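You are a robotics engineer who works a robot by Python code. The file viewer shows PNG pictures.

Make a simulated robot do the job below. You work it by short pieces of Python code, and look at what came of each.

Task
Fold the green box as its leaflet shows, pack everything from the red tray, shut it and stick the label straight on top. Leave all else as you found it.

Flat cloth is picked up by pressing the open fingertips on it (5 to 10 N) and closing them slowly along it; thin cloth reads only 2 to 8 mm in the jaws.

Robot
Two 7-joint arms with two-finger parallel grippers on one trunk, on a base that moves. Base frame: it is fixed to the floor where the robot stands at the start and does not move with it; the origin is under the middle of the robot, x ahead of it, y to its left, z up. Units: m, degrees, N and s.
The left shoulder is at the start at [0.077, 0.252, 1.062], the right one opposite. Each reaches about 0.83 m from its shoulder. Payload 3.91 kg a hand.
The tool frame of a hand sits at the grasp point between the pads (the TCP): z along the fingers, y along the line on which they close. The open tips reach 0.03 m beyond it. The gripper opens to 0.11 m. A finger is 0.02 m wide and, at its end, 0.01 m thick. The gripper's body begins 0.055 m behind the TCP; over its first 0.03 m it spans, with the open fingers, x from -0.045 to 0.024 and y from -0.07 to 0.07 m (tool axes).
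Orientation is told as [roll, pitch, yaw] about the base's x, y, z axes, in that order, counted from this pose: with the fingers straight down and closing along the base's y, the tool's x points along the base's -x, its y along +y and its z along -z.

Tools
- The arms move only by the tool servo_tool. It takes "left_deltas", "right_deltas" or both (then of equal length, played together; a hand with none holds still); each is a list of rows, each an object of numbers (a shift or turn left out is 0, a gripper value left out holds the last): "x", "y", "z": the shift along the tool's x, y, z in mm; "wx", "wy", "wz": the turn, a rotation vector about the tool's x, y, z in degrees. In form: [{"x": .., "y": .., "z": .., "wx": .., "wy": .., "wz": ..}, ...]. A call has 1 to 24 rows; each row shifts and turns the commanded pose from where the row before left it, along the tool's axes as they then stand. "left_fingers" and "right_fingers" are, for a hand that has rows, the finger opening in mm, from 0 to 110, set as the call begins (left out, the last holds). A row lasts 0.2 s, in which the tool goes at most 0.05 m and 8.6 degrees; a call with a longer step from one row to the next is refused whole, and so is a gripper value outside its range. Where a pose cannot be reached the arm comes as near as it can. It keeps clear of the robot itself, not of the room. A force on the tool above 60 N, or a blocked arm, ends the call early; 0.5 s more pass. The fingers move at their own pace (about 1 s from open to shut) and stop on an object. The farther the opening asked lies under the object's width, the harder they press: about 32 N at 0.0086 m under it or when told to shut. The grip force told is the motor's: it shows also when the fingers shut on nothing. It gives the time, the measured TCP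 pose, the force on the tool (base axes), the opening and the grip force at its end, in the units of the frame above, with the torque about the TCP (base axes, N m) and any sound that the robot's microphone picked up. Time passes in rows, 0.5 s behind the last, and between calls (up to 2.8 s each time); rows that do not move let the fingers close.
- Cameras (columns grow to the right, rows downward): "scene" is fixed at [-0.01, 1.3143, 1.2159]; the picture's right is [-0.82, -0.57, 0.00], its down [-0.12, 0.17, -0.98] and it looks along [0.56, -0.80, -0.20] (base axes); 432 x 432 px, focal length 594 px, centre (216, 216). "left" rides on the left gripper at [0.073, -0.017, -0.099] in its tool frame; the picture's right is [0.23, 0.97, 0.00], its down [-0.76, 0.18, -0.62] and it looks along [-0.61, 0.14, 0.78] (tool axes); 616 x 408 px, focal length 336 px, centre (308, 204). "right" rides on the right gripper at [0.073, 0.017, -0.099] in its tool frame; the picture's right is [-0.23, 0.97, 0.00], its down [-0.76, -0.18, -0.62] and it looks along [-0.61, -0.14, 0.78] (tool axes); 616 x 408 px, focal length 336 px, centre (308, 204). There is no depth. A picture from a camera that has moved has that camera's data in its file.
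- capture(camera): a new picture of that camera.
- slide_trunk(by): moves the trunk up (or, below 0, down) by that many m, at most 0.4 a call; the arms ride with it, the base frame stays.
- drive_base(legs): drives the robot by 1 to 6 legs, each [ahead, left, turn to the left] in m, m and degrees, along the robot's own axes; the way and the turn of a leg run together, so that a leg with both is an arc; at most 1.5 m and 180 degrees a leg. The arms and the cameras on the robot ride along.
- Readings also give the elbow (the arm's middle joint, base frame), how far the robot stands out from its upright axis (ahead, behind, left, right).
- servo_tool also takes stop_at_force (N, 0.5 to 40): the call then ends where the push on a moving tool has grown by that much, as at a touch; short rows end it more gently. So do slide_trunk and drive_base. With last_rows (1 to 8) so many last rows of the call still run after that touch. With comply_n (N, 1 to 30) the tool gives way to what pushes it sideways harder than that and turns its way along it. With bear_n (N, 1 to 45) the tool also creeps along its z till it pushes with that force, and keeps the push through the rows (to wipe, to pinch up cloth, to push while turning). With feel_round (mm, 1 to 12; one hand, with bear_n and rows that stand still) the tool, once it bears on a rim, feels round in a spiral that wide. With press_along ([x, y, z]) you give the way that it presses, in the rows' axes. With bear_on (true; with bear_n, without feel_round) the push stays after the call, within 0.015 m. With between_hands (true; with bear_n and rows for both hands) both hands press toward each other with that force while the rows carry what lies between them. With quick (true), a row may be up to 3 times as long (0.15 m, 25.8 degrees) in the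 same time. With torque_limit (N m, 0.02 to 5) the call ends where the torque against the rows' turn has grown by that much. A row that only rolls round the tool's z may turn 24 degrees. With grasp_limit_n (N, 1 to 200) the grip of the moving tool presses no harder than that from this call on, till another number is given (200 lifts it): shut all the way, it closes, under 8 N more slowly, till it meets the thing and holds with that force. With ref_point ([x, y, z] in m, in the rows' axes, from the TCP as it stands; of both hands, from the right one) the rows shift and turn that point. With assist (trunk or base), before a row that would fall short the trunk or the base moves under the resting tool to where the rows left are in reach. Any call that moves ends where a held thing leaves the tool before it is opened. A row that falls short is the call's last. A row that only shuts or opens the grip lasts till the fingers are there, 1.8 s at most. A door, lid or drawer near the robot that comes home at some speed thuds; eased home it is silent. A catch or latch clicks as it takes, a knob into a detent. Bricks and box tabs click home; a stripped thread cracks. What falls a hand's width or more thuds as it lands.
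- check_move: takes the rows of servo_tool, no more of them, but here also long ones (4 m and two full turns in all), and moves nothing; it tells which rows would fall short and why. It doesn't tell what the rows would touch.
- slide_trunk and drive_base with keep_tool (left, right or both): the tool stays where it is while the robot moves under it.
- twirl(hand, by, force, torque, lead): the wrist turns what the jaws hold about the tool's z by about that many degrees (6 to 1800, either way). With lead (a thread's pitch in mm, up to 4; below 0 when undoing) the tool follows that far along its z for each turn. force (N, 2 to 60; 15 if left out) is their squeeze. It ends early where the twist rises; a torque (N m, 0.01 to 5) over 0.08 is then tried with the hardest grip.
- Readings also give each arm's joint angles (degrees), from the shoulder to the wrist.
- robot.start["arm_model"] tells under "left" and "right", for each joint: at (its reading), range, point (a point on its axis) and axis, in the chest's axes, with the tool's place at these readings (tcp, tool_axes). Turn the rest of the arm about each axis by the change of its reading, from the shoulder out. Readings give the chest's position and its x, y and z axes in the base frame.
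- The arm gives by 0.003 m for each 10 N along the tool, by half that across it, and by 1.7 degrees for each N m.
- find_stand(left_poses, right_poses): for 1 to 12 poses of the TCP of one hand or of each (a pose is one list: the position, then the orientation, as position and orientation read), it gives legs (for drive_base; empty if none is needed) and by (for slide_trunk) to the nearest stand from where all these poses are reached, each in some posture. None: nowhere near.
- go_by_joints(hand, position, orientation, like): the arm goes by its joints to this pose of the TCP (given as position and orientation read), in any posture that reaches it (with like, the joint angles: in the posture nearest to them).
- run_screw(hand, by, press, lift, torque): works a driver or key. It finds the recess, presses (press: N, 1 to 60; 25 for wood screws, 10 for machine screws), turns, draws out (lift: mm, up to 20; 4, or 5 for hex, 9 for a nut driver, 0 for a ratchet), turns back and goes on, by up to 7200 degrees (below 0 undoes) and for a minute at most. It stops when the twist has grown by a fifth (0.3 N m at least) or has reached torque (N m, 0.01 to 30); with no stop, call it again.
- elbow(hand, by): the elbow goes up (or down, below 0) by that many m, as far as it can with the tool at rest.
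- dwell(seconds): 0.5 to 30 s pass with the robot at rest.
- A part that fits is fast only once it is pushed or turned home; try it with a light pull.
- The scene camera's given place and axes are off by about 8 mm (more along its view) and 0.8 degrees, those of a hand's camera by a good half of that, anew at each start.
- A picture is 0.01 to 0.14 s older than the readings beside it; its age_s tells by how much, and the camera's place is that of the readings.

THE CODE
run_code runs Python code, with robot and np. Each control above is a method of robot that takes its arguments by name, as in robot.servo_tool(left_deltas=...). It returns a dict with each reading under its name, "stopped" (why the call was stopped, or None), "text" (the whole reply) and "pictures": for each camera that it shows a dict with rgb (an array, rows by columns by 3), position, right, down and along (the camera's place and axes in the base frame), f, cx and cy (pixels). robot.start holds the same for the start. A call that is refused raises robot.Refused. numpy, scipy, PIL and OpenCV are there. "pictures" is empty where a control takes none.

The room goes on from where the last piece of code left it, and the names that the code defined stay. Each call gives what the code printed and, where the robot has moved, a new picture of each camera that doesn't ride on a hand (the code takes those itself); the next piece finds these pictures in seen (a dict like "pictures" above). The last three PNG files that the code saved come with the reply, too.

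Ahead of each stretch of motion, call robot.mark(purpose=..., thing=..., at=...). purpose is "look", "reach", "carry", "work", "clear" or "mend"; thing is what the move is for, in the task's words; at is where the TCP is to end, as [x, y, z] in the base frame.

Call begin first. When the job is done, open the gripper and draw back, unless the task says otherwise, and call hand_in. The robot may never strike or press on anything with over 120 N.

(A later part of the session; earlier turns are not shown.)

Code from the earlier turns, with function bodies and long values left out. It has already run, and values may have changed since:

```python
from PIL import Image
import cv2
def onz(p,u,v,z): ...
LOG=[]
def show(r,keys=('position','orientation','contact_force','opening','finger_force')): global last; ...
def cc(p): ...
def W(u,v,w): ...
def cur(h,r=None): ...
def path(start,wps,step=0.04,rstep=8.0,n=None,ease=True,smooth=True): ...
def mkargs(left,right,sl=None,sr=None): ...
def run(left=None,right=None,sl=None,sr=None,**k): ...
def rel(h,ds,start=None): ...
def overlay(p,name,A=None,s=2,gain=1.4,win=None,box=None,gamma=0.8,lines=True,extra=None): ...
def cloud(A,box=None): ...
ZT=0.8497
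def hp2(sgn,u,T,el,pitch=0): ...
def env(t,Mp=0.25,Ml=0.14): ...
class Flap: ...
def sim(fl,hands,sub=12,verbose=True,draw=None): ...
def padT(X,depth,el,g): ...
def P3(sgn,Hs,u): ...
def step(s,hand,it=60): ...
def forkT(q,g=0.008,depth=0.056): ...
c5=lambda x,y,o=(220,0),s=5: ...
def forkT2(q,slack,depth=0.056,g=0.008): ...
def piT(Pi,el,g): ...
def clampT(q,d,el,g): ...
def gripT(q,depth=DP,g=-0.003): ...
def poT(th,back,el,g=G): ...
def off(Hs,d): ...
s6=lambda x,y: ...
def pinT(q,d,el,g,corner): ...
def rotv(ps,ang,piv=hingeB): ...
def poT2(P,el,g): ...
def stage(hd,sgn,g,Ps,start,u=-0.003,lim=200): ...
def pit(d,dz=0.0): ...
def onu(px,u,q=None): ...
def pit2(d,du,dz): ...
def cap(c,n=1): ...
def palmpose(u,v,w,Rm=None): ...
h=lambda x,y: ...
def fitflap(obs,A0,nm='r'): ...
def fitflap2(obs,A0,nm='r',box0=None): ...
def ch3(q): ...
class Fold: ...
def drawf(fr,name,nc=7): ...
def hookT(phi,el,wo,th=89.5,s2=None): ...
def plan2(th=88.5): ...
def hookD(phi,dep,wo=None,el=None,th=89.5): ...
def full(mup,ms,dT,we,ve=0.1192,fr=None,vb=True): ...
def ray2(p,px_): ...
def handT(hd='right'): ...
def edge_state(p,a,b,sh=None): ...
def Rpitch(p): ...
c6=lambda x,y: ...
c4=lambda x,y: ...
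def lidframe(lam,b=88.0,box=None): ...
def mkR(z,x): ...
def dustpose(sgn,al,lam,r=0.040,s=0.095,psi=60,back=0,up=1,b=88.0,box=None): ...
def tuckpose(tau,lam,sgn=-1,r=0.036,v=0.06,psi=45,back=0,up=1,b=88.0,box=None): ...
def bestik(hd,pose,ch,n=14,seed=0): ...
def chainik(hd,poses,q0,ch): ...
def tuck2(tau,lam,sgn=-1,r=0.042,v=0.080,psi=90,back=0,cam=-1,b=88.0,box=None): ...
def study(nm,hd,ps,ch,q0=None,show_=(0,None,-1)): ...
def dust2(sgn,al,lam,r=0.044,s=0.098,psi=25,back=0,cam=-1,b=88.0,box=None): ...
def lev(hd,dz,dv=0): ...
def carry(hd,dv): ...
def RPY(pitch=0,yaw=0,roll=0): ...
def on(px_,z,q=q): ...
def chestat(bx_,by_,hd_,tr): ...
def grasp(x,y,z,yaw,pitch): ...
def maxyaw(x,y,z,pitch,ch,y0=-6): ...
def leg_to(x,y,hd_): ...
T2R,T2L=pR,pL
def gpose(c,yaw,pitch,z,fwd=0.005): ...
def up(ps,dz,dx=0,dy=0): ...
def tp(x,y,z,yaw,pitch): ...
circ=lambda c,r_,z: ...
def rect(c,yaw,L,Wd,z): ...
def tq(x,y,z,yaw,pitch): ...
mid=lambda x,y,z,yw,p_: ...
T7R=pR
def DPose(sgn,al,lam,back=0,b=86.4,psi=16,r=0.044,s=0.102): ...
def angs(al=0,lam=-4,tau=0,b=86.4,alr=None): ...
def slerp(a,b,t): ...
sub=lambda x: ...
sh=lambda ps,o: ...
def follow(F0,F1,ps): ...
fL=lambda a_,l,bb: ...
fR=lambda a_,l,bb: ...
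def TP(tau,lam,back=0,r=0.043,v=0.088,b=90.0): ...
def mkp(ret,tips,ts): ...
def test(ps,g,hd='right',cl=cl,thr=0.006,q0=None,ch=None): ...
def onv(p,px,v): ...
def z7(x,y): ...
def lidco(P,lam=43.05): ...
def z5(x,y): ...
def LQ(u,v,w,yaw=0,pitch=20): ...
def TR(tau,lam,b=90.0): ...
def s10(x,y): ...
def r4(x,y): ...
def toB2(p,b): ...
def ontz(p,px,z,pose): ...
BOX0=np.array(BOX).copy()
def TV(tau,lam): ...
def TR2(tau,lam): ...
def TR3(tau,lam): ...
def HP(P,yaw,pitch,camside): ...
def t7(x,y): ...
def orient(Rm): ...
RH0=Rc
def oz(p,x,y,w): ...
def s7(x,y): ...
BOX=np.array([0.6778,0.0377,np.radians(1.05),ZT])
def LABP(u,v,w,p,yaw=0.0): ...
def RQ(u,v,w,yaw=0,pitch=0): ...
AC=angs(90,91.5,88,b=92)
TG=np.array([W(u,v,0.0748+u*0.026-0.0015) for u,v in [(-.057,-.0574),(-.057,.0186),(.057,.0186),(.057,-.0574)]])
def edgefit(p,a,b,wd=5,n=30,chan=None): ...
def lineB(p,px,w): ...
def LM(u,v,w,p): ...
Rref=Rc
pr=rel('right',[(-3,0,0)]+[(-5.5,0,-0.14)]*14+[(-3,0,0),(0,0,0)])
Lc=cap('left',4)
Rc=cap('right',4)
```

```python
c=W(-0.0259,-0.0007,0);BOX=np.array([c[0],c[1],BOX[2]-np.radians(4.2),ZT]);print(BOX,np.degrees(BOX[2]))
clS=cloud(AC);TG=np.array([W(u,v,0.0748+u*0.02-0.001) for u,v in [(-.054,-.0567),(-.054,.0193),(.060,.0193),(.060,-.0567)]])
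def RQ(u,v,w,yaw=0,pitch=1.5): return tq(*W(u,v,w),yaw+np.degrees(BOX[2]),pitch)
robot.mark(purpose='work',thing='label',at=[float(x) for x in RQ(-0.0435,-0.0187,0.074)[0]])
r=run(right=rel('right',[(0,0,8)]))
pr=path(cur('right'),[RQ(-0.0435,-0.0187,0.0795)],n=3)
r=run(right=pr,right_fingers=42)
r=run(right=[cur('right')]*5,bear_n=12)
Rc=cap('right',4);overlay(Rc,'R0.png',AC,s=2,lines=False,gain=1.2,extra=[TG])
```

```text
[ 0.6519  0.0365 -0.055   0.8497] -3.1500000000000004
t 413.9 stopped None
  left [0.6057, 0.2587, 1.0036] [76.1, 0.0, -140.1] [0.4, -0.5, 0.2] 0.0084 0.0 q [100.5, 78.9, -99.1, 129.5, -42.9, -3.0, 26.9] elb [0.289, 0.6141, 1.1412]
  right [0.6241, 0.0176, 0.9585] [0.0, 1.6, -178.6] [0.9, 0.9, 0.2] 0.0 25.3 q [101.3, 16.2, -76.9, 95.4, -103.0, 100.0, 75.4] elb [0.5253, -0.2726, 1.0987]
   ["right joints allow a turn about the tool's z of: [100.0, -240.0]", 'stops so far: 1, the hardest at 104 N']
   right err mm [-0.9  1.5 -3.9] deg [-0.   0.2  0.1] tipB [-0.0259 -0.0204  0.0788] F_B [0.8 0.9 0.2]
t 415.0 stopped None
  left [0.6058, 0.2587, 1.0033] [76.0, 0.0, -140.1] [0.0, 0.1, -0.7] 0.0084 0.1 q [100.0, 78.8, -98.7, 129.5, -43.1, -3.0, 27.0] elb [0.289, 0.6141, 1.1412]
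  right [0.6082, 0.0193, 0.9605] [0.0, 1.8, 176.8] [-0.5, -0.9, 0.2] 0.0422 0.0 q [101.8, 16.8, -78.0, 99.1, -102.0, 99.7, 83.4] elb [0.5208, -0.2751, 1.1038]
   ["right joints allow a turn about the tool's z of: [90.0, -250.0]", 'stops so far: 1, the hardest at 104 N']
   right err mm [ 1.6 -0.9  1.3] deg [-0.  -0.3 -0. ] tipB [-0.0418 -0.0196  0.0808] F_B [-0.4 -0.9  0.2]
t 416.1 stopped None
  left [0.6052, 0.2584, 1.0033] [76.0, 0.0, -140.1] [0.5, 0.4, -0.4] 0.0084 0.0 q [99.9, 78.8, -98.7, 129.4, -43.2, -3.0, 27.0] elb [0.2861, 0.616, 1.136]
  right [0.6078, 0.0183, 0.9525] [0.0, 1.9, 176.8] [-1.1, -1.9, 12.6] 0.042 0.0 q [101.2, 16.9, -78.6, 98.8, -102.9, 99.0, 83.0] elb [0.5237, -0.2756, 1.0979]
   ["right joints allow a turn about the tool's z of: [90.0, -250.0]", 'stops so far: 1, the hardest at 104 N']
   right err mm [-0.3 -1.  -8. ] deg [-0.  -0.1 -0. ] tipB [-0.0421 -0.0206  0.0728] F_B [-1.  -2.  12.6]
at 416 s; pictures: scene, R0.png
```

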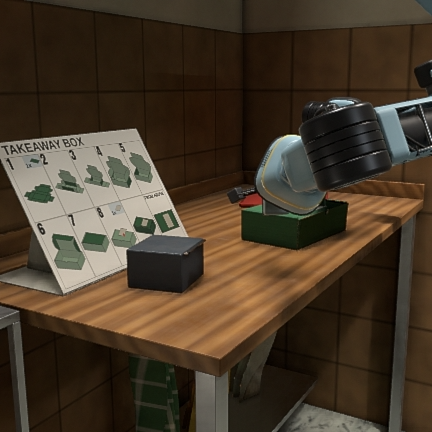

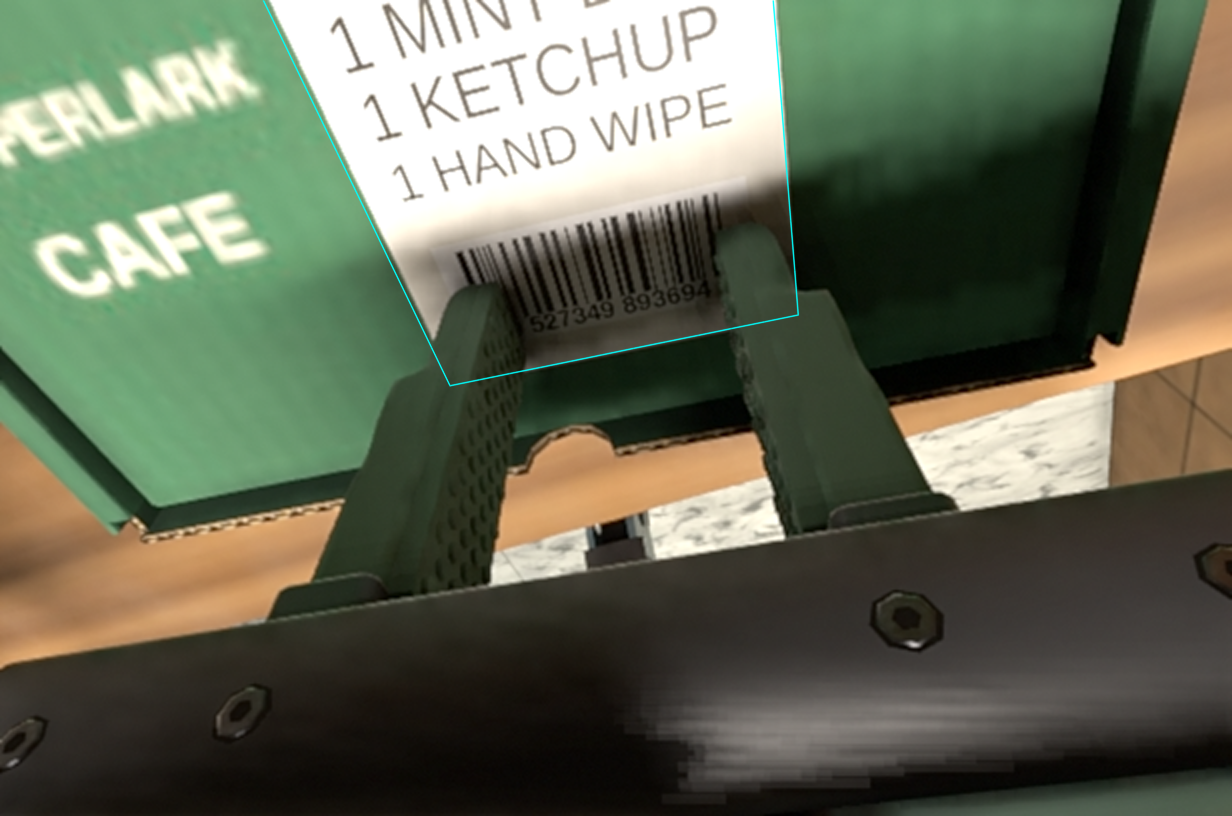

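```python
one=[(0,0.4,10),(11.2,0,3),(11.2,0,-3),(0,0,-9.5),(0,0,0),(0,0,0)]
pr=rel('right',one*4)
robot.mark(purpose='work',thing='label',at=[float(x) for x in pr[-1][0]])
r=run(right=pr)
Rc=cap('right',4);Lc=cap('left',4);overlay(Rc,'R0.png',AC,s=2,lines=False,gain=1.2,extra=[TG])
overlay(Lc,'L0.png',AC,s=5,win=(170,30,330,220),lines=False)
```

```text
t 421.0 stopped None
  left [0.6048, 0.2577, 1.0034] [76.1, 0.0, -140.1] [0.9, 0.8, 0.3] 0.0084 0.1 q [99.9, 78.8, -98.7, 129.4, -43.2, -3.0, 27.0] elb [0.2838, 0.6168, 1.1383]
  right [0.6968, 0.0152, 0.9551] [-0.1, 1.8, 176.8] [-1.0, -0.4, 14.2] 0.0421 0.5 q [104.0, 11.5, -78.2, 76.3, -103.5, 96.3, 66.4] elb [0.5291, -0.2458, 1.1122]
   ["right joints allow a turn about the tool's z of: [110.0, -240.0]", 'stops so far: 1, the hardest at 104 N']
   right err mm [-0.6  0.2  0.6] deg [0.1 0.1 0. ] tipB [ 0.0469 -0.0188  0.0754] F_B [-1.  -0.5 14.2]
at 421 s; pictures: scene, R0.png, L0.png
```

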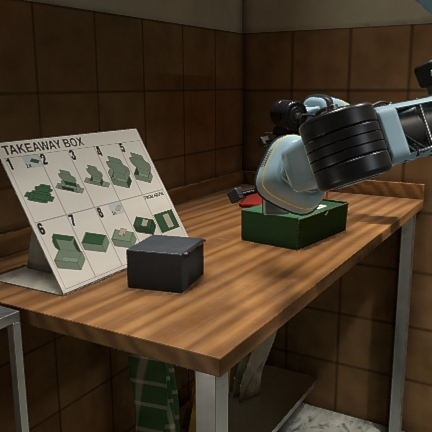

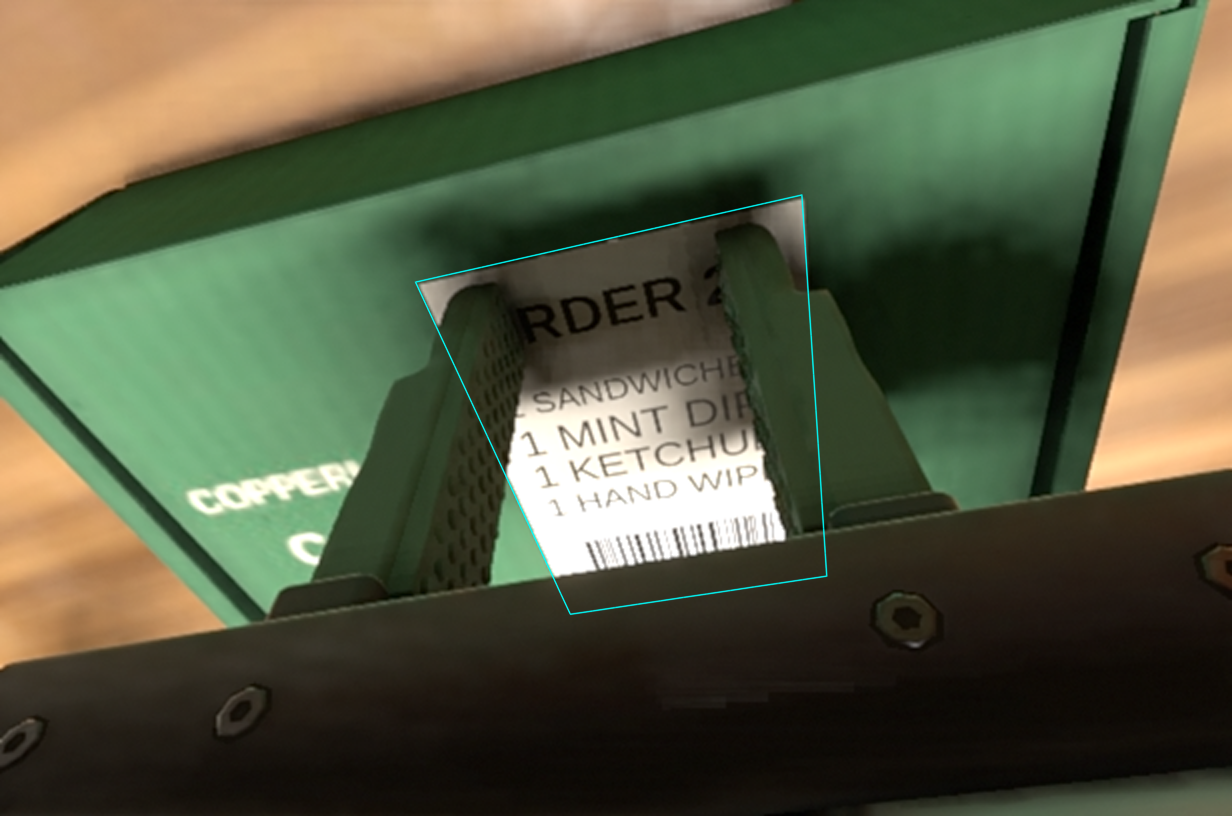

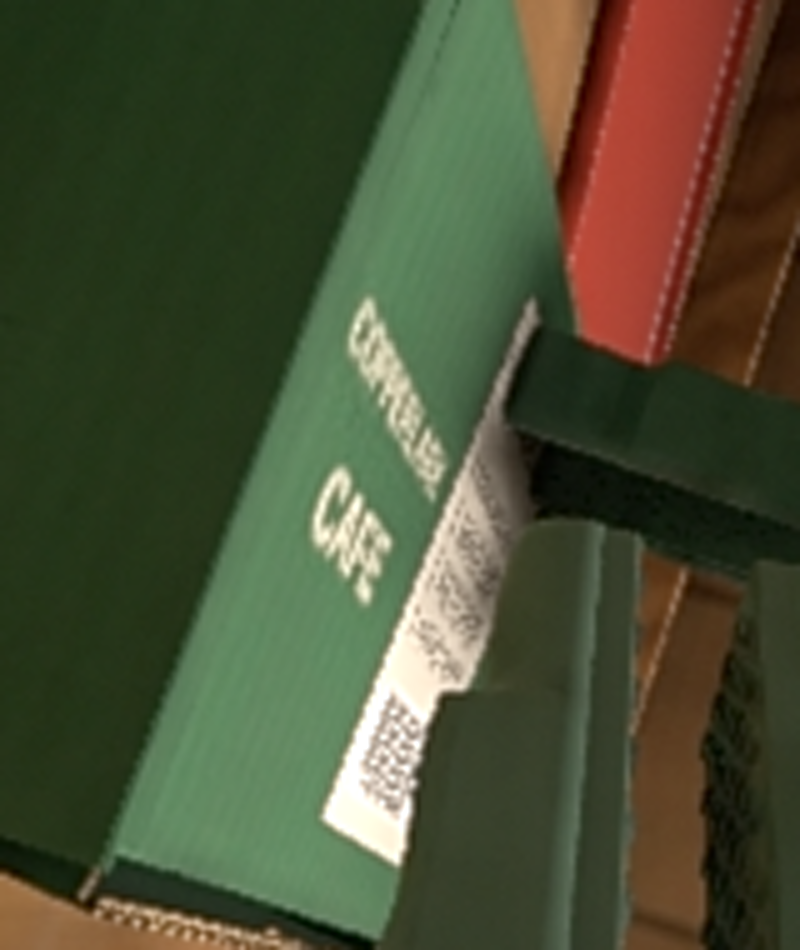

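```python
sR=cur('right');sL=cur('left')
pr=path(sR,[up(sR,0.03),RQ(0.02,-0.05,0.21,0,0)],step=0.04)
pl=path(sL,[HP([0.625,0.33,1.05],-55,22,1)],n=len(pr))
test(pr,0.042,'right',clS,0.01);test(pl,0.06,'left',clS,0.03)
t=robot.check_move(**mkargs(pl,pr))['text'];print(t);assert t.startswith('every')
robot.mark(purpose='clear',thing='green box',at=[float(x) for x in pr[-1][0]])
r=run(left=pl,right=pr,left_fingers=60)
Rc=cap('right',5);Lc=cap('left',5);S=cap('scene',6)
overlay(Rc,'R0.png',AC,s=2,lines=False,gain=1.2)
overlay(Lc,'L0.png',AC,s=2,lines=False)
```

```text
0 [ 0.047 -0.019  0.093] [ 105.   11.  -77.   76. -102.   98.   67.] 0.0 [ 0.53 -0.24  1.12] []
1 [ 0.045 -0.02   0.128] [ 108.   11.  -76.   76. -100.  101.   67.] 0.0 [ 0.53 -0.24  1.14] []
2 [ 0.039 -0.028  0.162] [111.  12. -74.  78. -97. 104.  68.] 0.0 [ 0.53 -0.25  1.16] []
3 [ 0.027 -0.042  0.194] [113.  14. -72.  81. -94. 108.  69.] 0.0 [ 0.53 -0.26  1.17] []
4 [ 0.02 -0.05  0.21] [114.  15. -70.  82. -92. 110.  70.] 0.0 [ 0.53 -0.27  1.18] []
0 [-0.04   0.209  0.153] [101.  81. -98. 129. -43.   1.  28.] 0.0 [0.28 0.62 1.14] []
1 [-0.041  0.232  0.167] [104.  84. -97. 127. -43.   9.  30.] 0.0 [0.26 0.62 1.15] []
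2 [-0.042  0.256  0.18 ] [107.  87. -95. 125. -42.  17.  31.] 0.0 [0.24 0.62 1.16] []
3 [-0.043  0.28   0.194] [109.  89. -93. 122. -41.  25.  32.] 0.0 [0.23 0.63 1.16] []
4 [-0.043  0.292  0.2  ] [110.  89. -92. 120. -41.  29.  32.] 0.0 [0.23 0.63 1.16] []
every row is in reach
t 422.6 stopped None
  left [0.6075, 0.3527, 1.0599] [68.0, 0.1, -144.9] [-0.2, -0.8, -0.3] 0.0605 0.0 q [112.9, 89.3, -96.0, 120.3, -40.4, 28.3, 31.0] elb [0.2313, 0.6277, 1.1663]
  right [0.6705, -0.0164, 1.0845] [0.0, -0.1, 176.8] [0.6, -0.1, 0.2] 0.0421 0.1 q [120.5, 17.6, -81.4, 82.7, -84.6, 101.3, 69.7] elb [0.524, -0.2784, 1.2095]
   ["left joints allow a turn about the tool's z of: [200.0, -140.0]", "right joints allow a turn about the tool's z of: [100.0, -240.0]", 'stops so far: 1, the hardest at 104 N']
   left err mm [-1.5 -0.2 -1.3] deg [ 0.1 -0.1  0.1] tipB [-0.0445  0.2914  0.199 ] F_B [-0.2 -0.8 -0.3]
   right err mm [ 1.5 -1.8 -5.2] deg [ 0.   0.1 -0. ] tipB [ 0.0214 -0.0518  0.2048] F_B [ 0.6 -0.1  0.2]
at 423 s; pictures: scene, R0.png, L0.png
```

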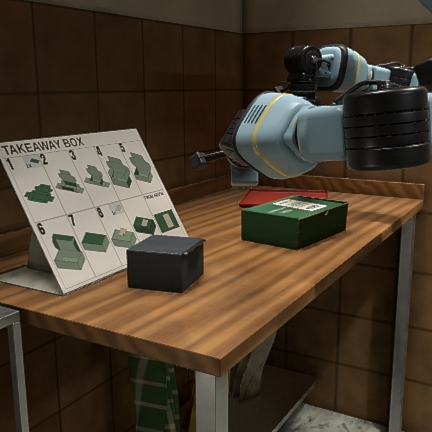

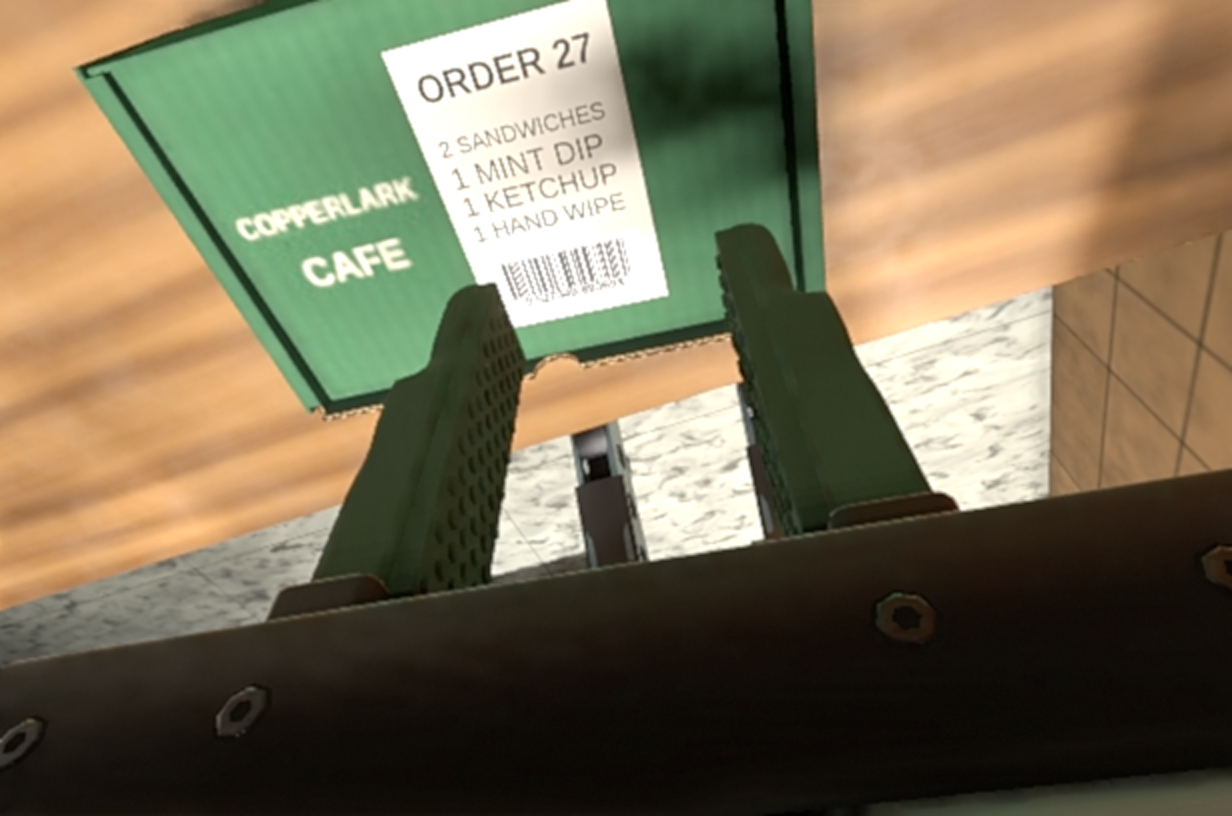

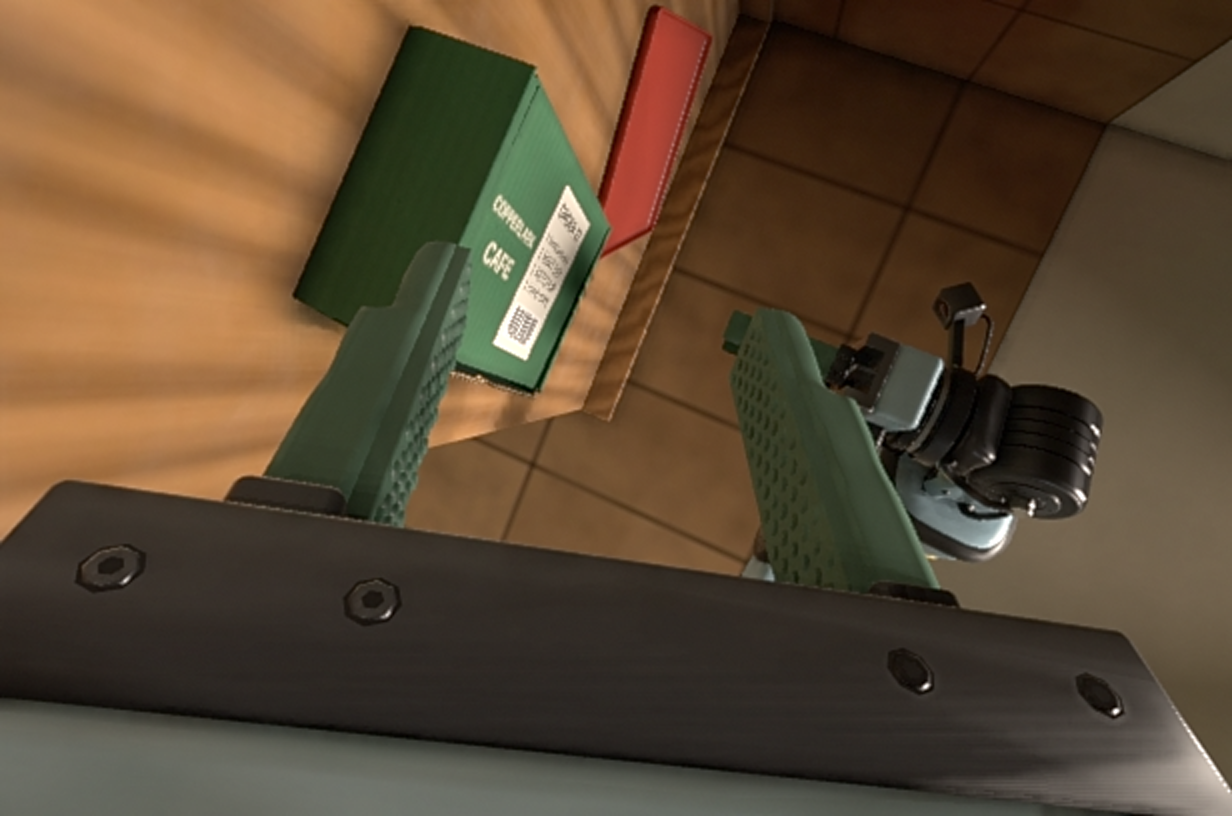

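```python
Rb0=Rc
r=robot.dwell(seconds=10);show(r)
S=cap('scene',8);Rc=cap('right',5)
print('change in right picture',np.abs(Rc['rgb'][:210,30:420]-Rb0['rgb'][:210,30:420]).mean())
print('label L',lineB(Rc,edgefit(Rc,h(386,60),h(470,270),3,chan=(1,0,0)),0.0745))
print('label R',lineB(Rc,edgefit(Rc,h(608,10),h(665,285),3,chan=(1,0,0)),0.0745))
print('side L',lineB(Rc,edgefit(Rc,h(85,82),h(302,402),3,chan=(1,-1,0)),0.0742))
print('side R',lineB(Rc,edgefit(Rc,h(812,10),h(825,280),3,chan=(1,-1,0)),0.0742))
a=robot.start['pictures']['scene']['rgb'];b=S['rgb'].astype(np.uint8)
Image.fromarray(np.vstack([cv2.resize(x[110:320],None,fx=3,fy=3,interpolation=cv2.INTER_CUBIC) for x in (np.uint8(a),b)])).save('a.png')
rs=[p for p in LOG if p['cam']=='right' and np.linalg.norm(np.array(p['position'])-[0.573,-0.083,1.098])<0.04]
ls=[p for p in LOG if p['cam']=='left' and np.linalg.norm(np.array(p['position'])-[0.573,0.163,1.098])<0.04]
print(len(rs),len(ls))
Bo=BOX0;Ao=angs(94,43,0,b=90)
i1=overlay(rs[-1],None,Ao,s=5,win=(0,130,170,380),lines=False,gain=3.0,gamma=0.6,box=Bo)
i2=overlay(ls[-1],None,Ao,s=5,win=(446,130,616,380),lines=False,gain=3.0,gamma=0.6,box=Bo)
Image.fromarray(np.hstack([i1,i2])).save('b.png')
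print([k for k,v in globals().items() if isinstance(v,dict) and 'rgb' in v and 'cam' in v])
```

```text
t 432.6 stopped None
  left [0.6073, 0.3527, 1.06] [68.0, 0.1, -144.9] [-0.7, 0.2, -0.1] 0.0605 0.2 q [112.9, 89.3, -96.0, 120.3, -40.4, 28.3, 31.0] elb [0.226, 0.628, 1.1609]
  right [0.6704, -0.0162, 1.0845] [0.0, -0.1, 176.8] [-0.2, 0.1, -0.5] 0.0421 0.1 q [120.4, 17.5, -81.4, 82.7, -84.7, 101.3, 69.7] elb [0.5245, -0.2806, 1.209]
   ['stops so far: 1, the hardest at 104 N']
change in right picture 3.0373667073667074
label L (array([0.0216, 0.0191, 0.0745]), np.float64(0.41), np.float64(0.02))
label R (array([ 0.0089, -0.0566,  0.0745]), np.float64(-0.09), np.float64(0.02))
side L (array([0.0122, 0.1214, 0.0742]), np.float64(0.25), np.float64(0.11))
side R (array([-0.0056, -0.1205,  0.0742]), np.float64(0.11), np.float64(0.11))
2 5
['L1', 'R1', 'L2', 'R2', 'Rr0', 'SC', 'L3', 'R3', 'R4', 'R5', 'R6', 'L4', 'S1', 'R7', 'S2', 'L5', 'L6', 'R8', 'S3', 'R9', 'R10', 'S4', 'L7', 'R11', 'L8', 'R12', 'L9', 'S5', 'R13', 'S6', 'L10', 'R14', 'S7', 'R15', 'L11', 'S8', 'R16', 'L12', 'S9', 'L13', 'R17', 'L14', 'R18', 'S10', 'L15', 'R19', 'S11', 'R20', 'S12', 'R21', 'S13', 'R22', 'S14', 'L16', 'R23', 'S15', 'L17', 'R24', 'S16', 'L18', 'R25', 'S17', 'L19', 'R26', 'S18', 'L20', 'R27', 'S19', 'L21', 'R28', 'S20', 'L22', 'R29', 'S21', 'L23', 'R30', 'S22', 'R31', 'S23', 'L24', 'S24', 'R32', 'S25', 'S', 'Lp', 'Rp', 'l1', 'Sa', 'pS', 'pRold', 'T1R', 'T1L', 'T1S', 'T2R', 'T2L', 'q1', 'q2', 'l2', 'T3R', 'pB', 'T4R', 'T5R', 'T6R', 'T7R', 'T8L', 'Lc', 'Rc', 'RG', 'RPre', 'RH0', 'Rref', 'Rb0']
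at 433 s; pictures: scene, a.png, b.png
```

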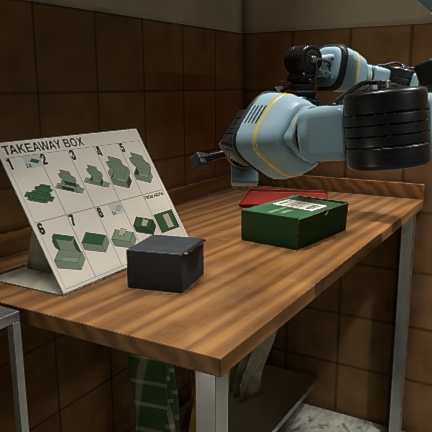

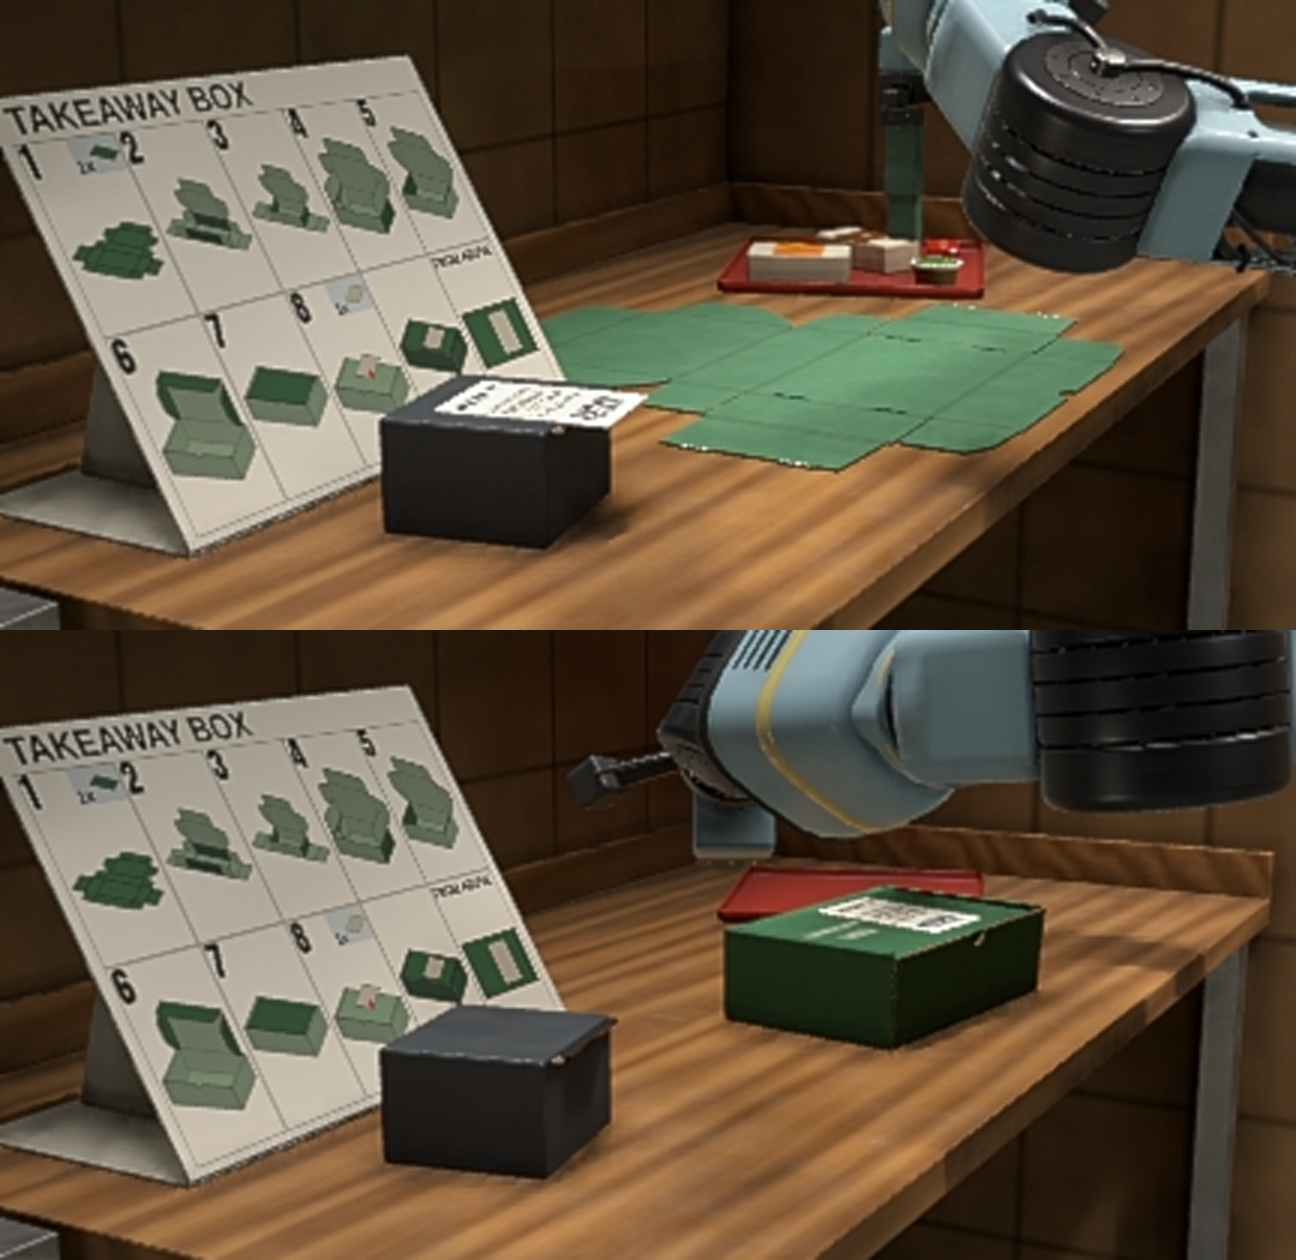

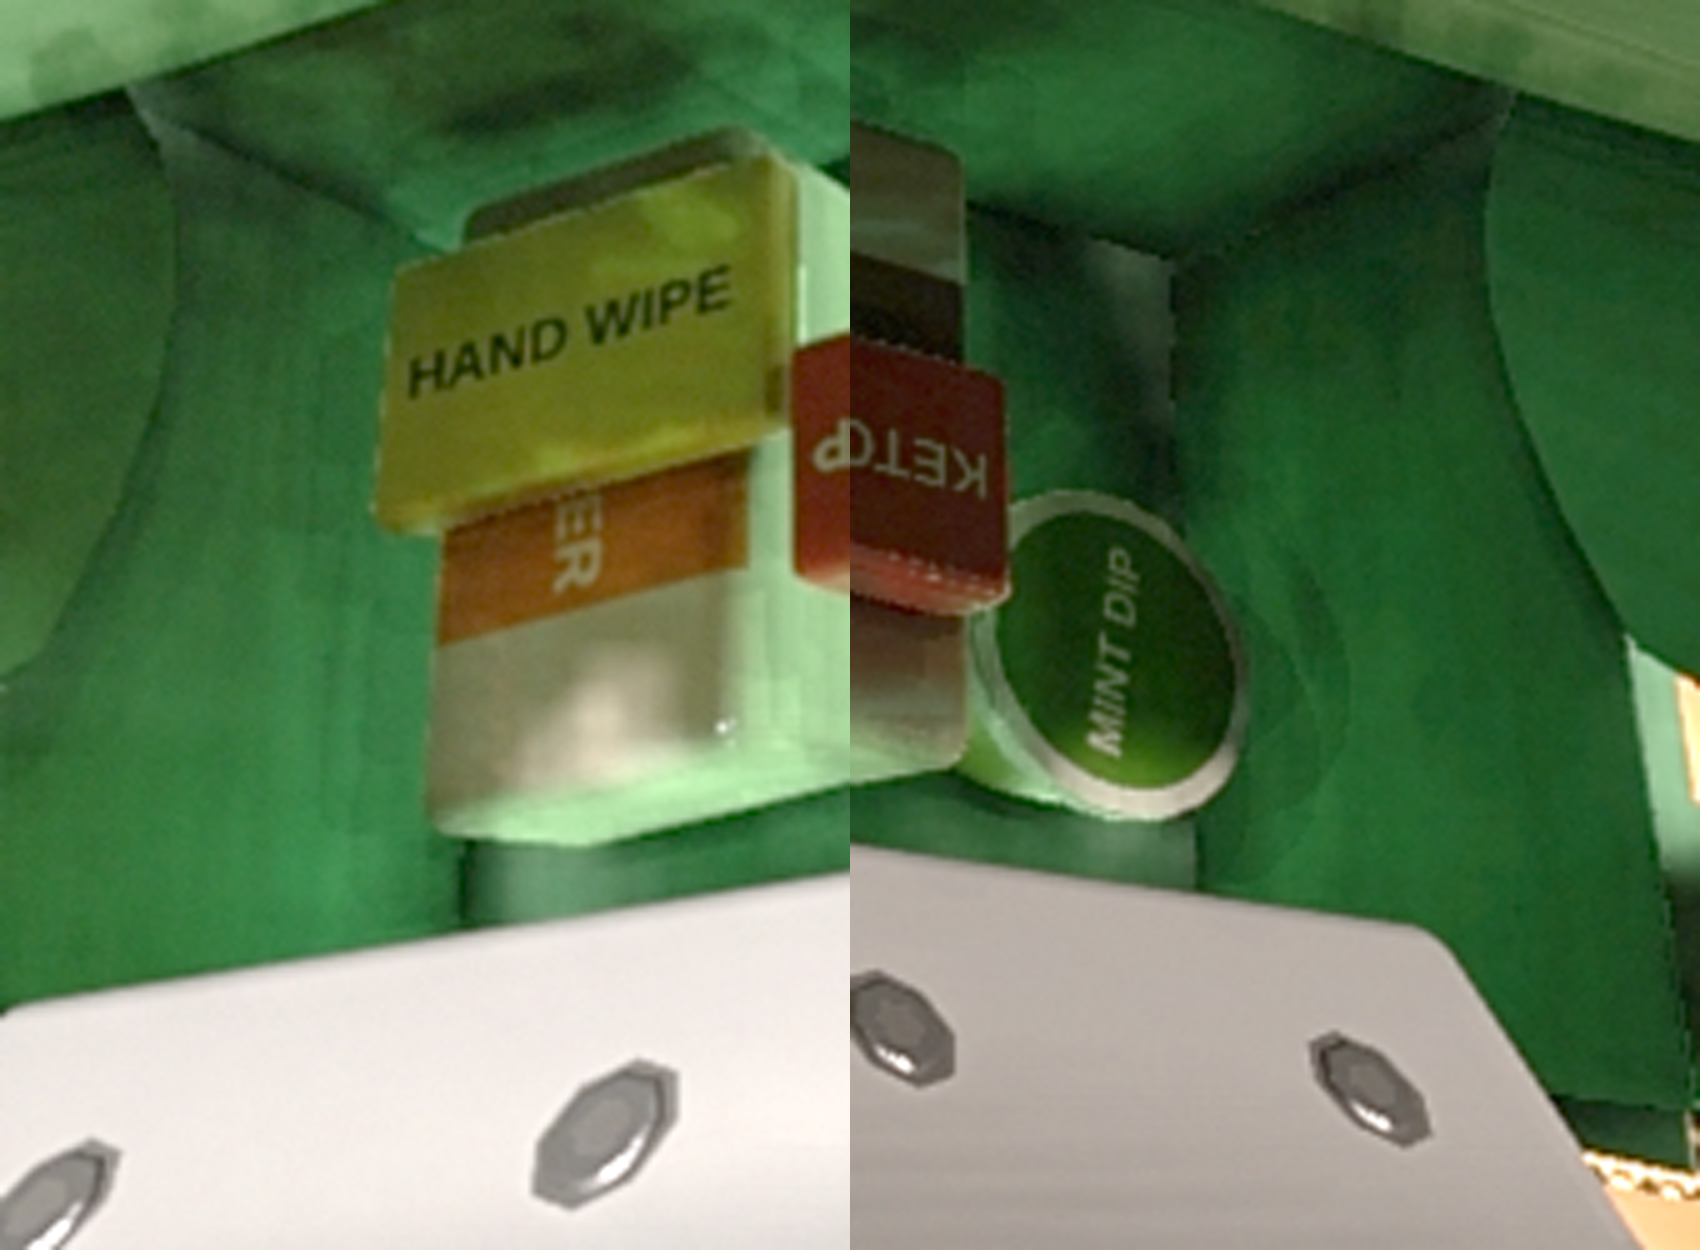

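```python
def toB0(p): return toB2(p,BOX0)
print('left wall foot',np.round(toB0(onz(cc(rs[-1]),465/5-0.4,130+880/5-0.4,ZT+0.003)),4))
for px in [(1195,860),(1172,300)]: print('right wall foot',np.round(toB0(onz(cc(ls[-1]),446+(px[0]-850)/5-0.4,130+px[1]/5-0.4,ZT+0.003)),4))
i1=overlay(RH0,None,AC,s=9,win=(60,55,140,125),lines=False,gain=1.6,gamma=0.7)
i2=overlay(RH0,None,AC,s=9,win=(160,205,240,275),lines=False,gain=1.6,gamma=0.7)
i3=overlay(RH0,None,AC,s=9,win=(420,0,500,70),lines=False,gain=1.6,gamma=0.7)
i4=overlay(RH0,None,AC,s=9,win=(420,155,500,225),lines=False,gain=1.6,gamma=0.7)
Image.fromarray(np.vstack([np.hstack([i1,i3]),np.hstack([i2,i4])])).save('a.png')
overlay(T7R,'b.png',AC,s=2,lines=False,gain=1.8,gamma=0.7)
overlay(T2R,'c.png',AC,s=2,lines=False,gain=1.8,gamma=0.7)
```

```text
left wall foot [-0.0356  0.1094  0.003 ]
right wall foot [-0.0374 -0.1141  0.003 ]
right wall foot [ 0.0689 -0.1167  0.003 ]
at 433 s; pictures: a.png, b.png, c.png
```

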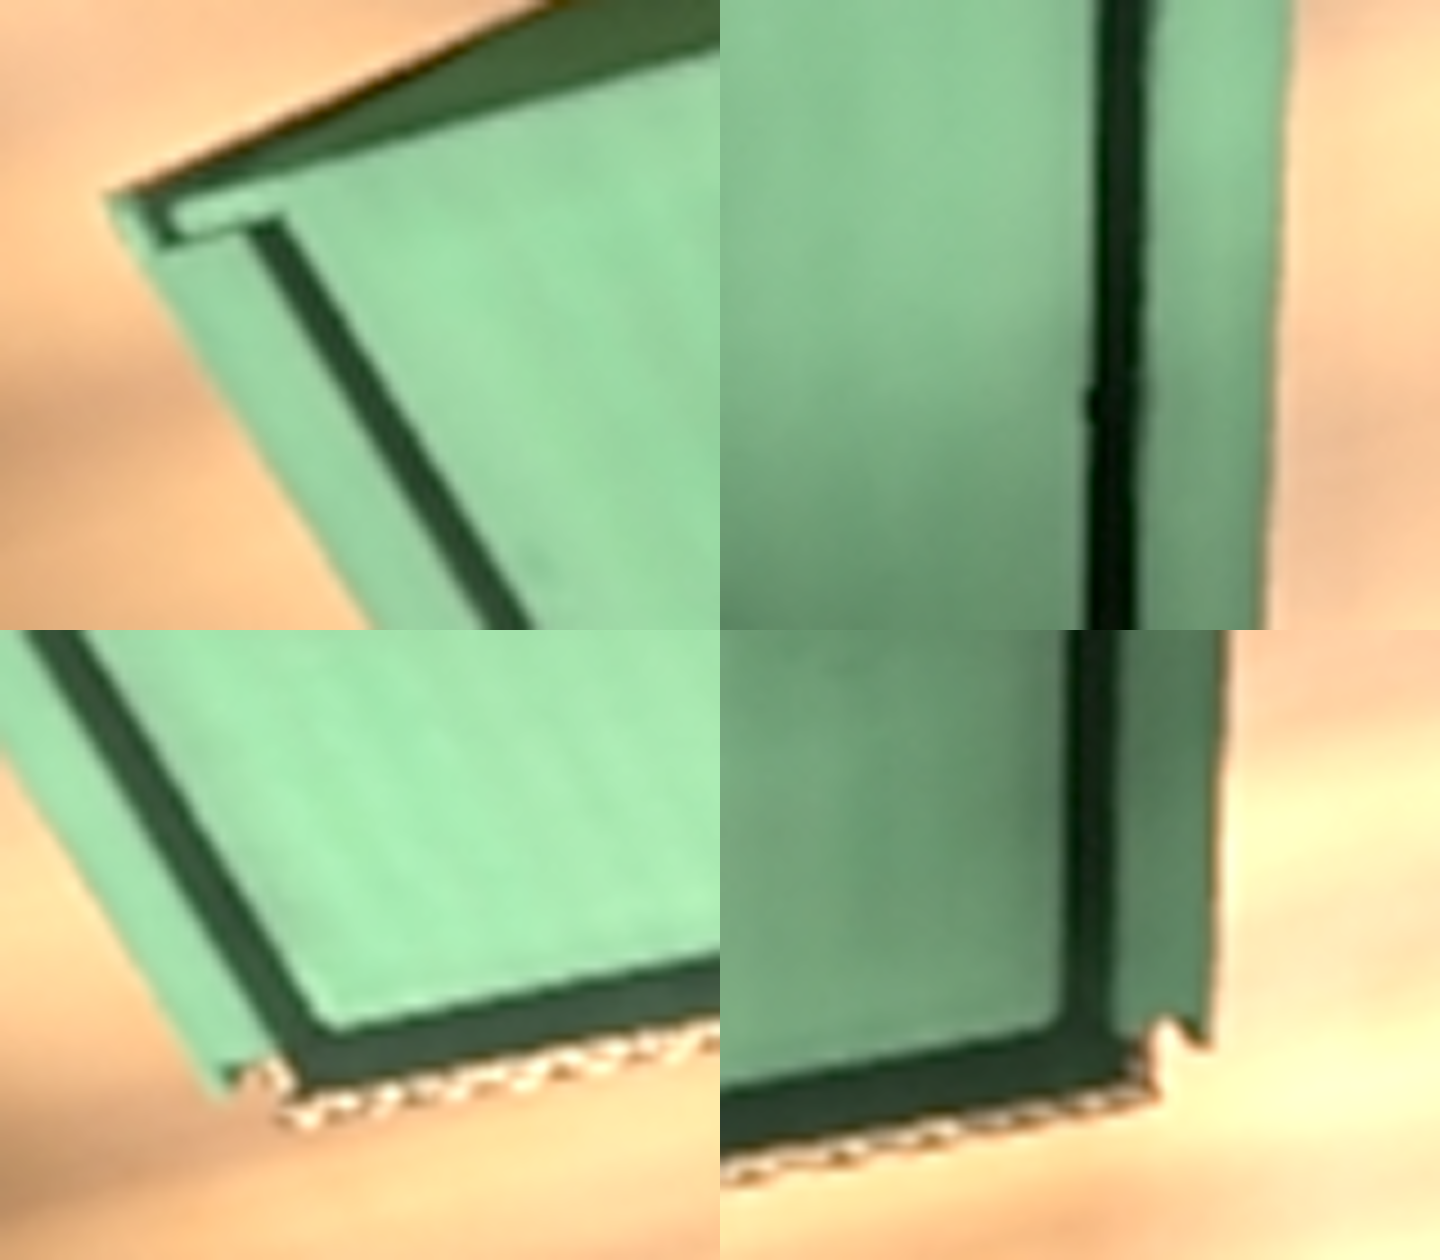

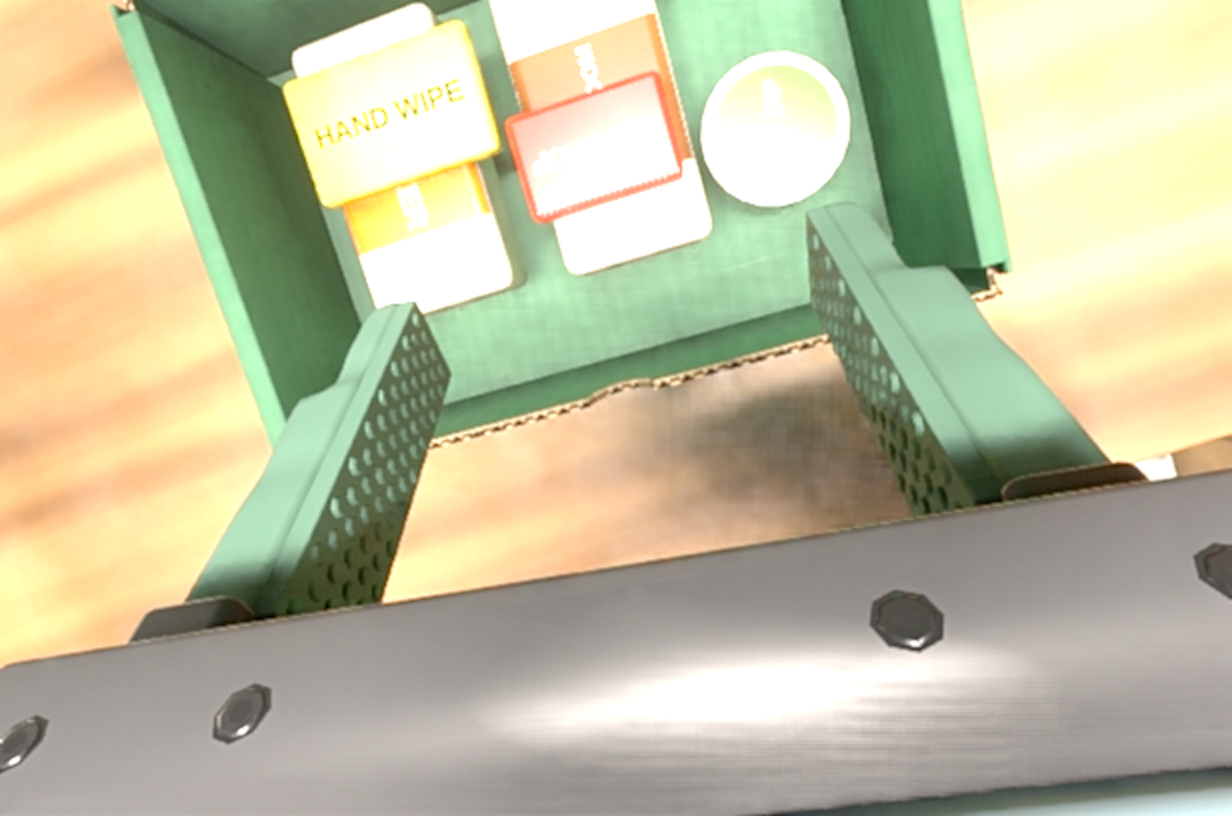

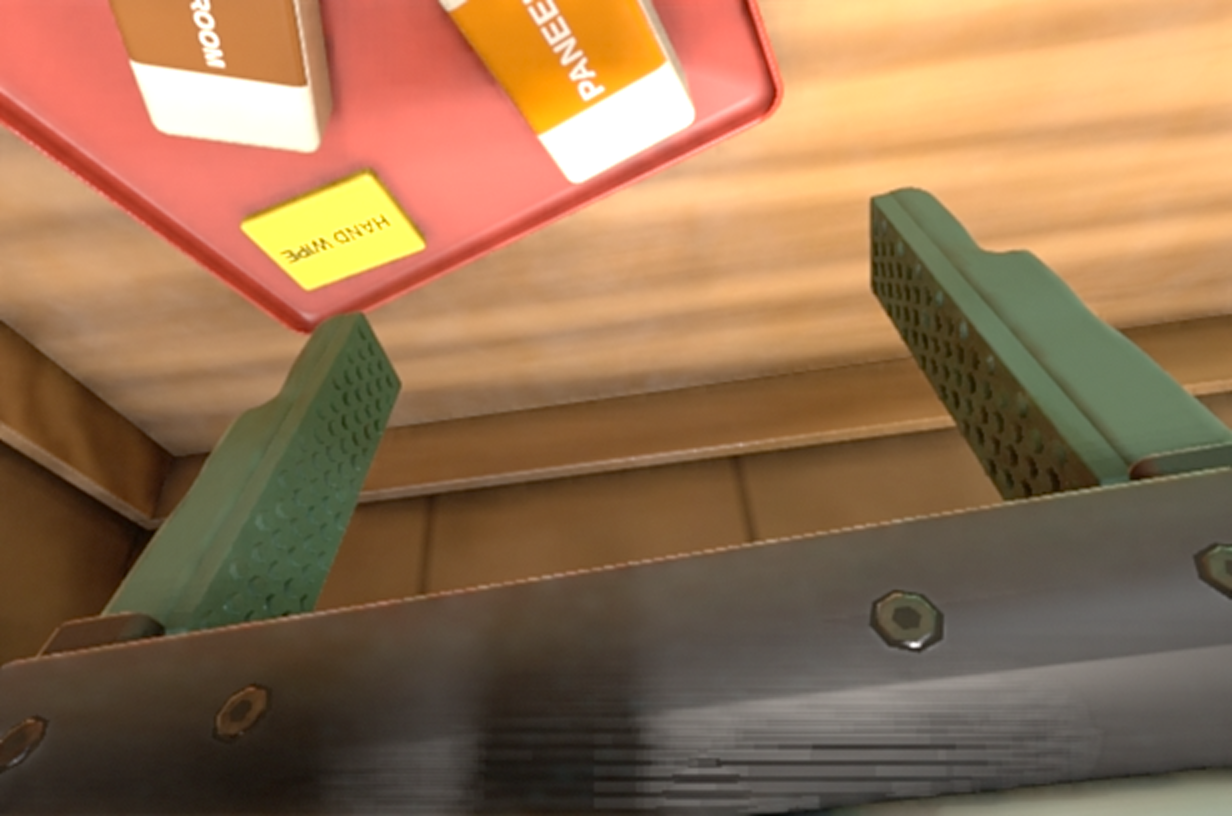

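Request:
hand_in()

```text
Handed in.
```

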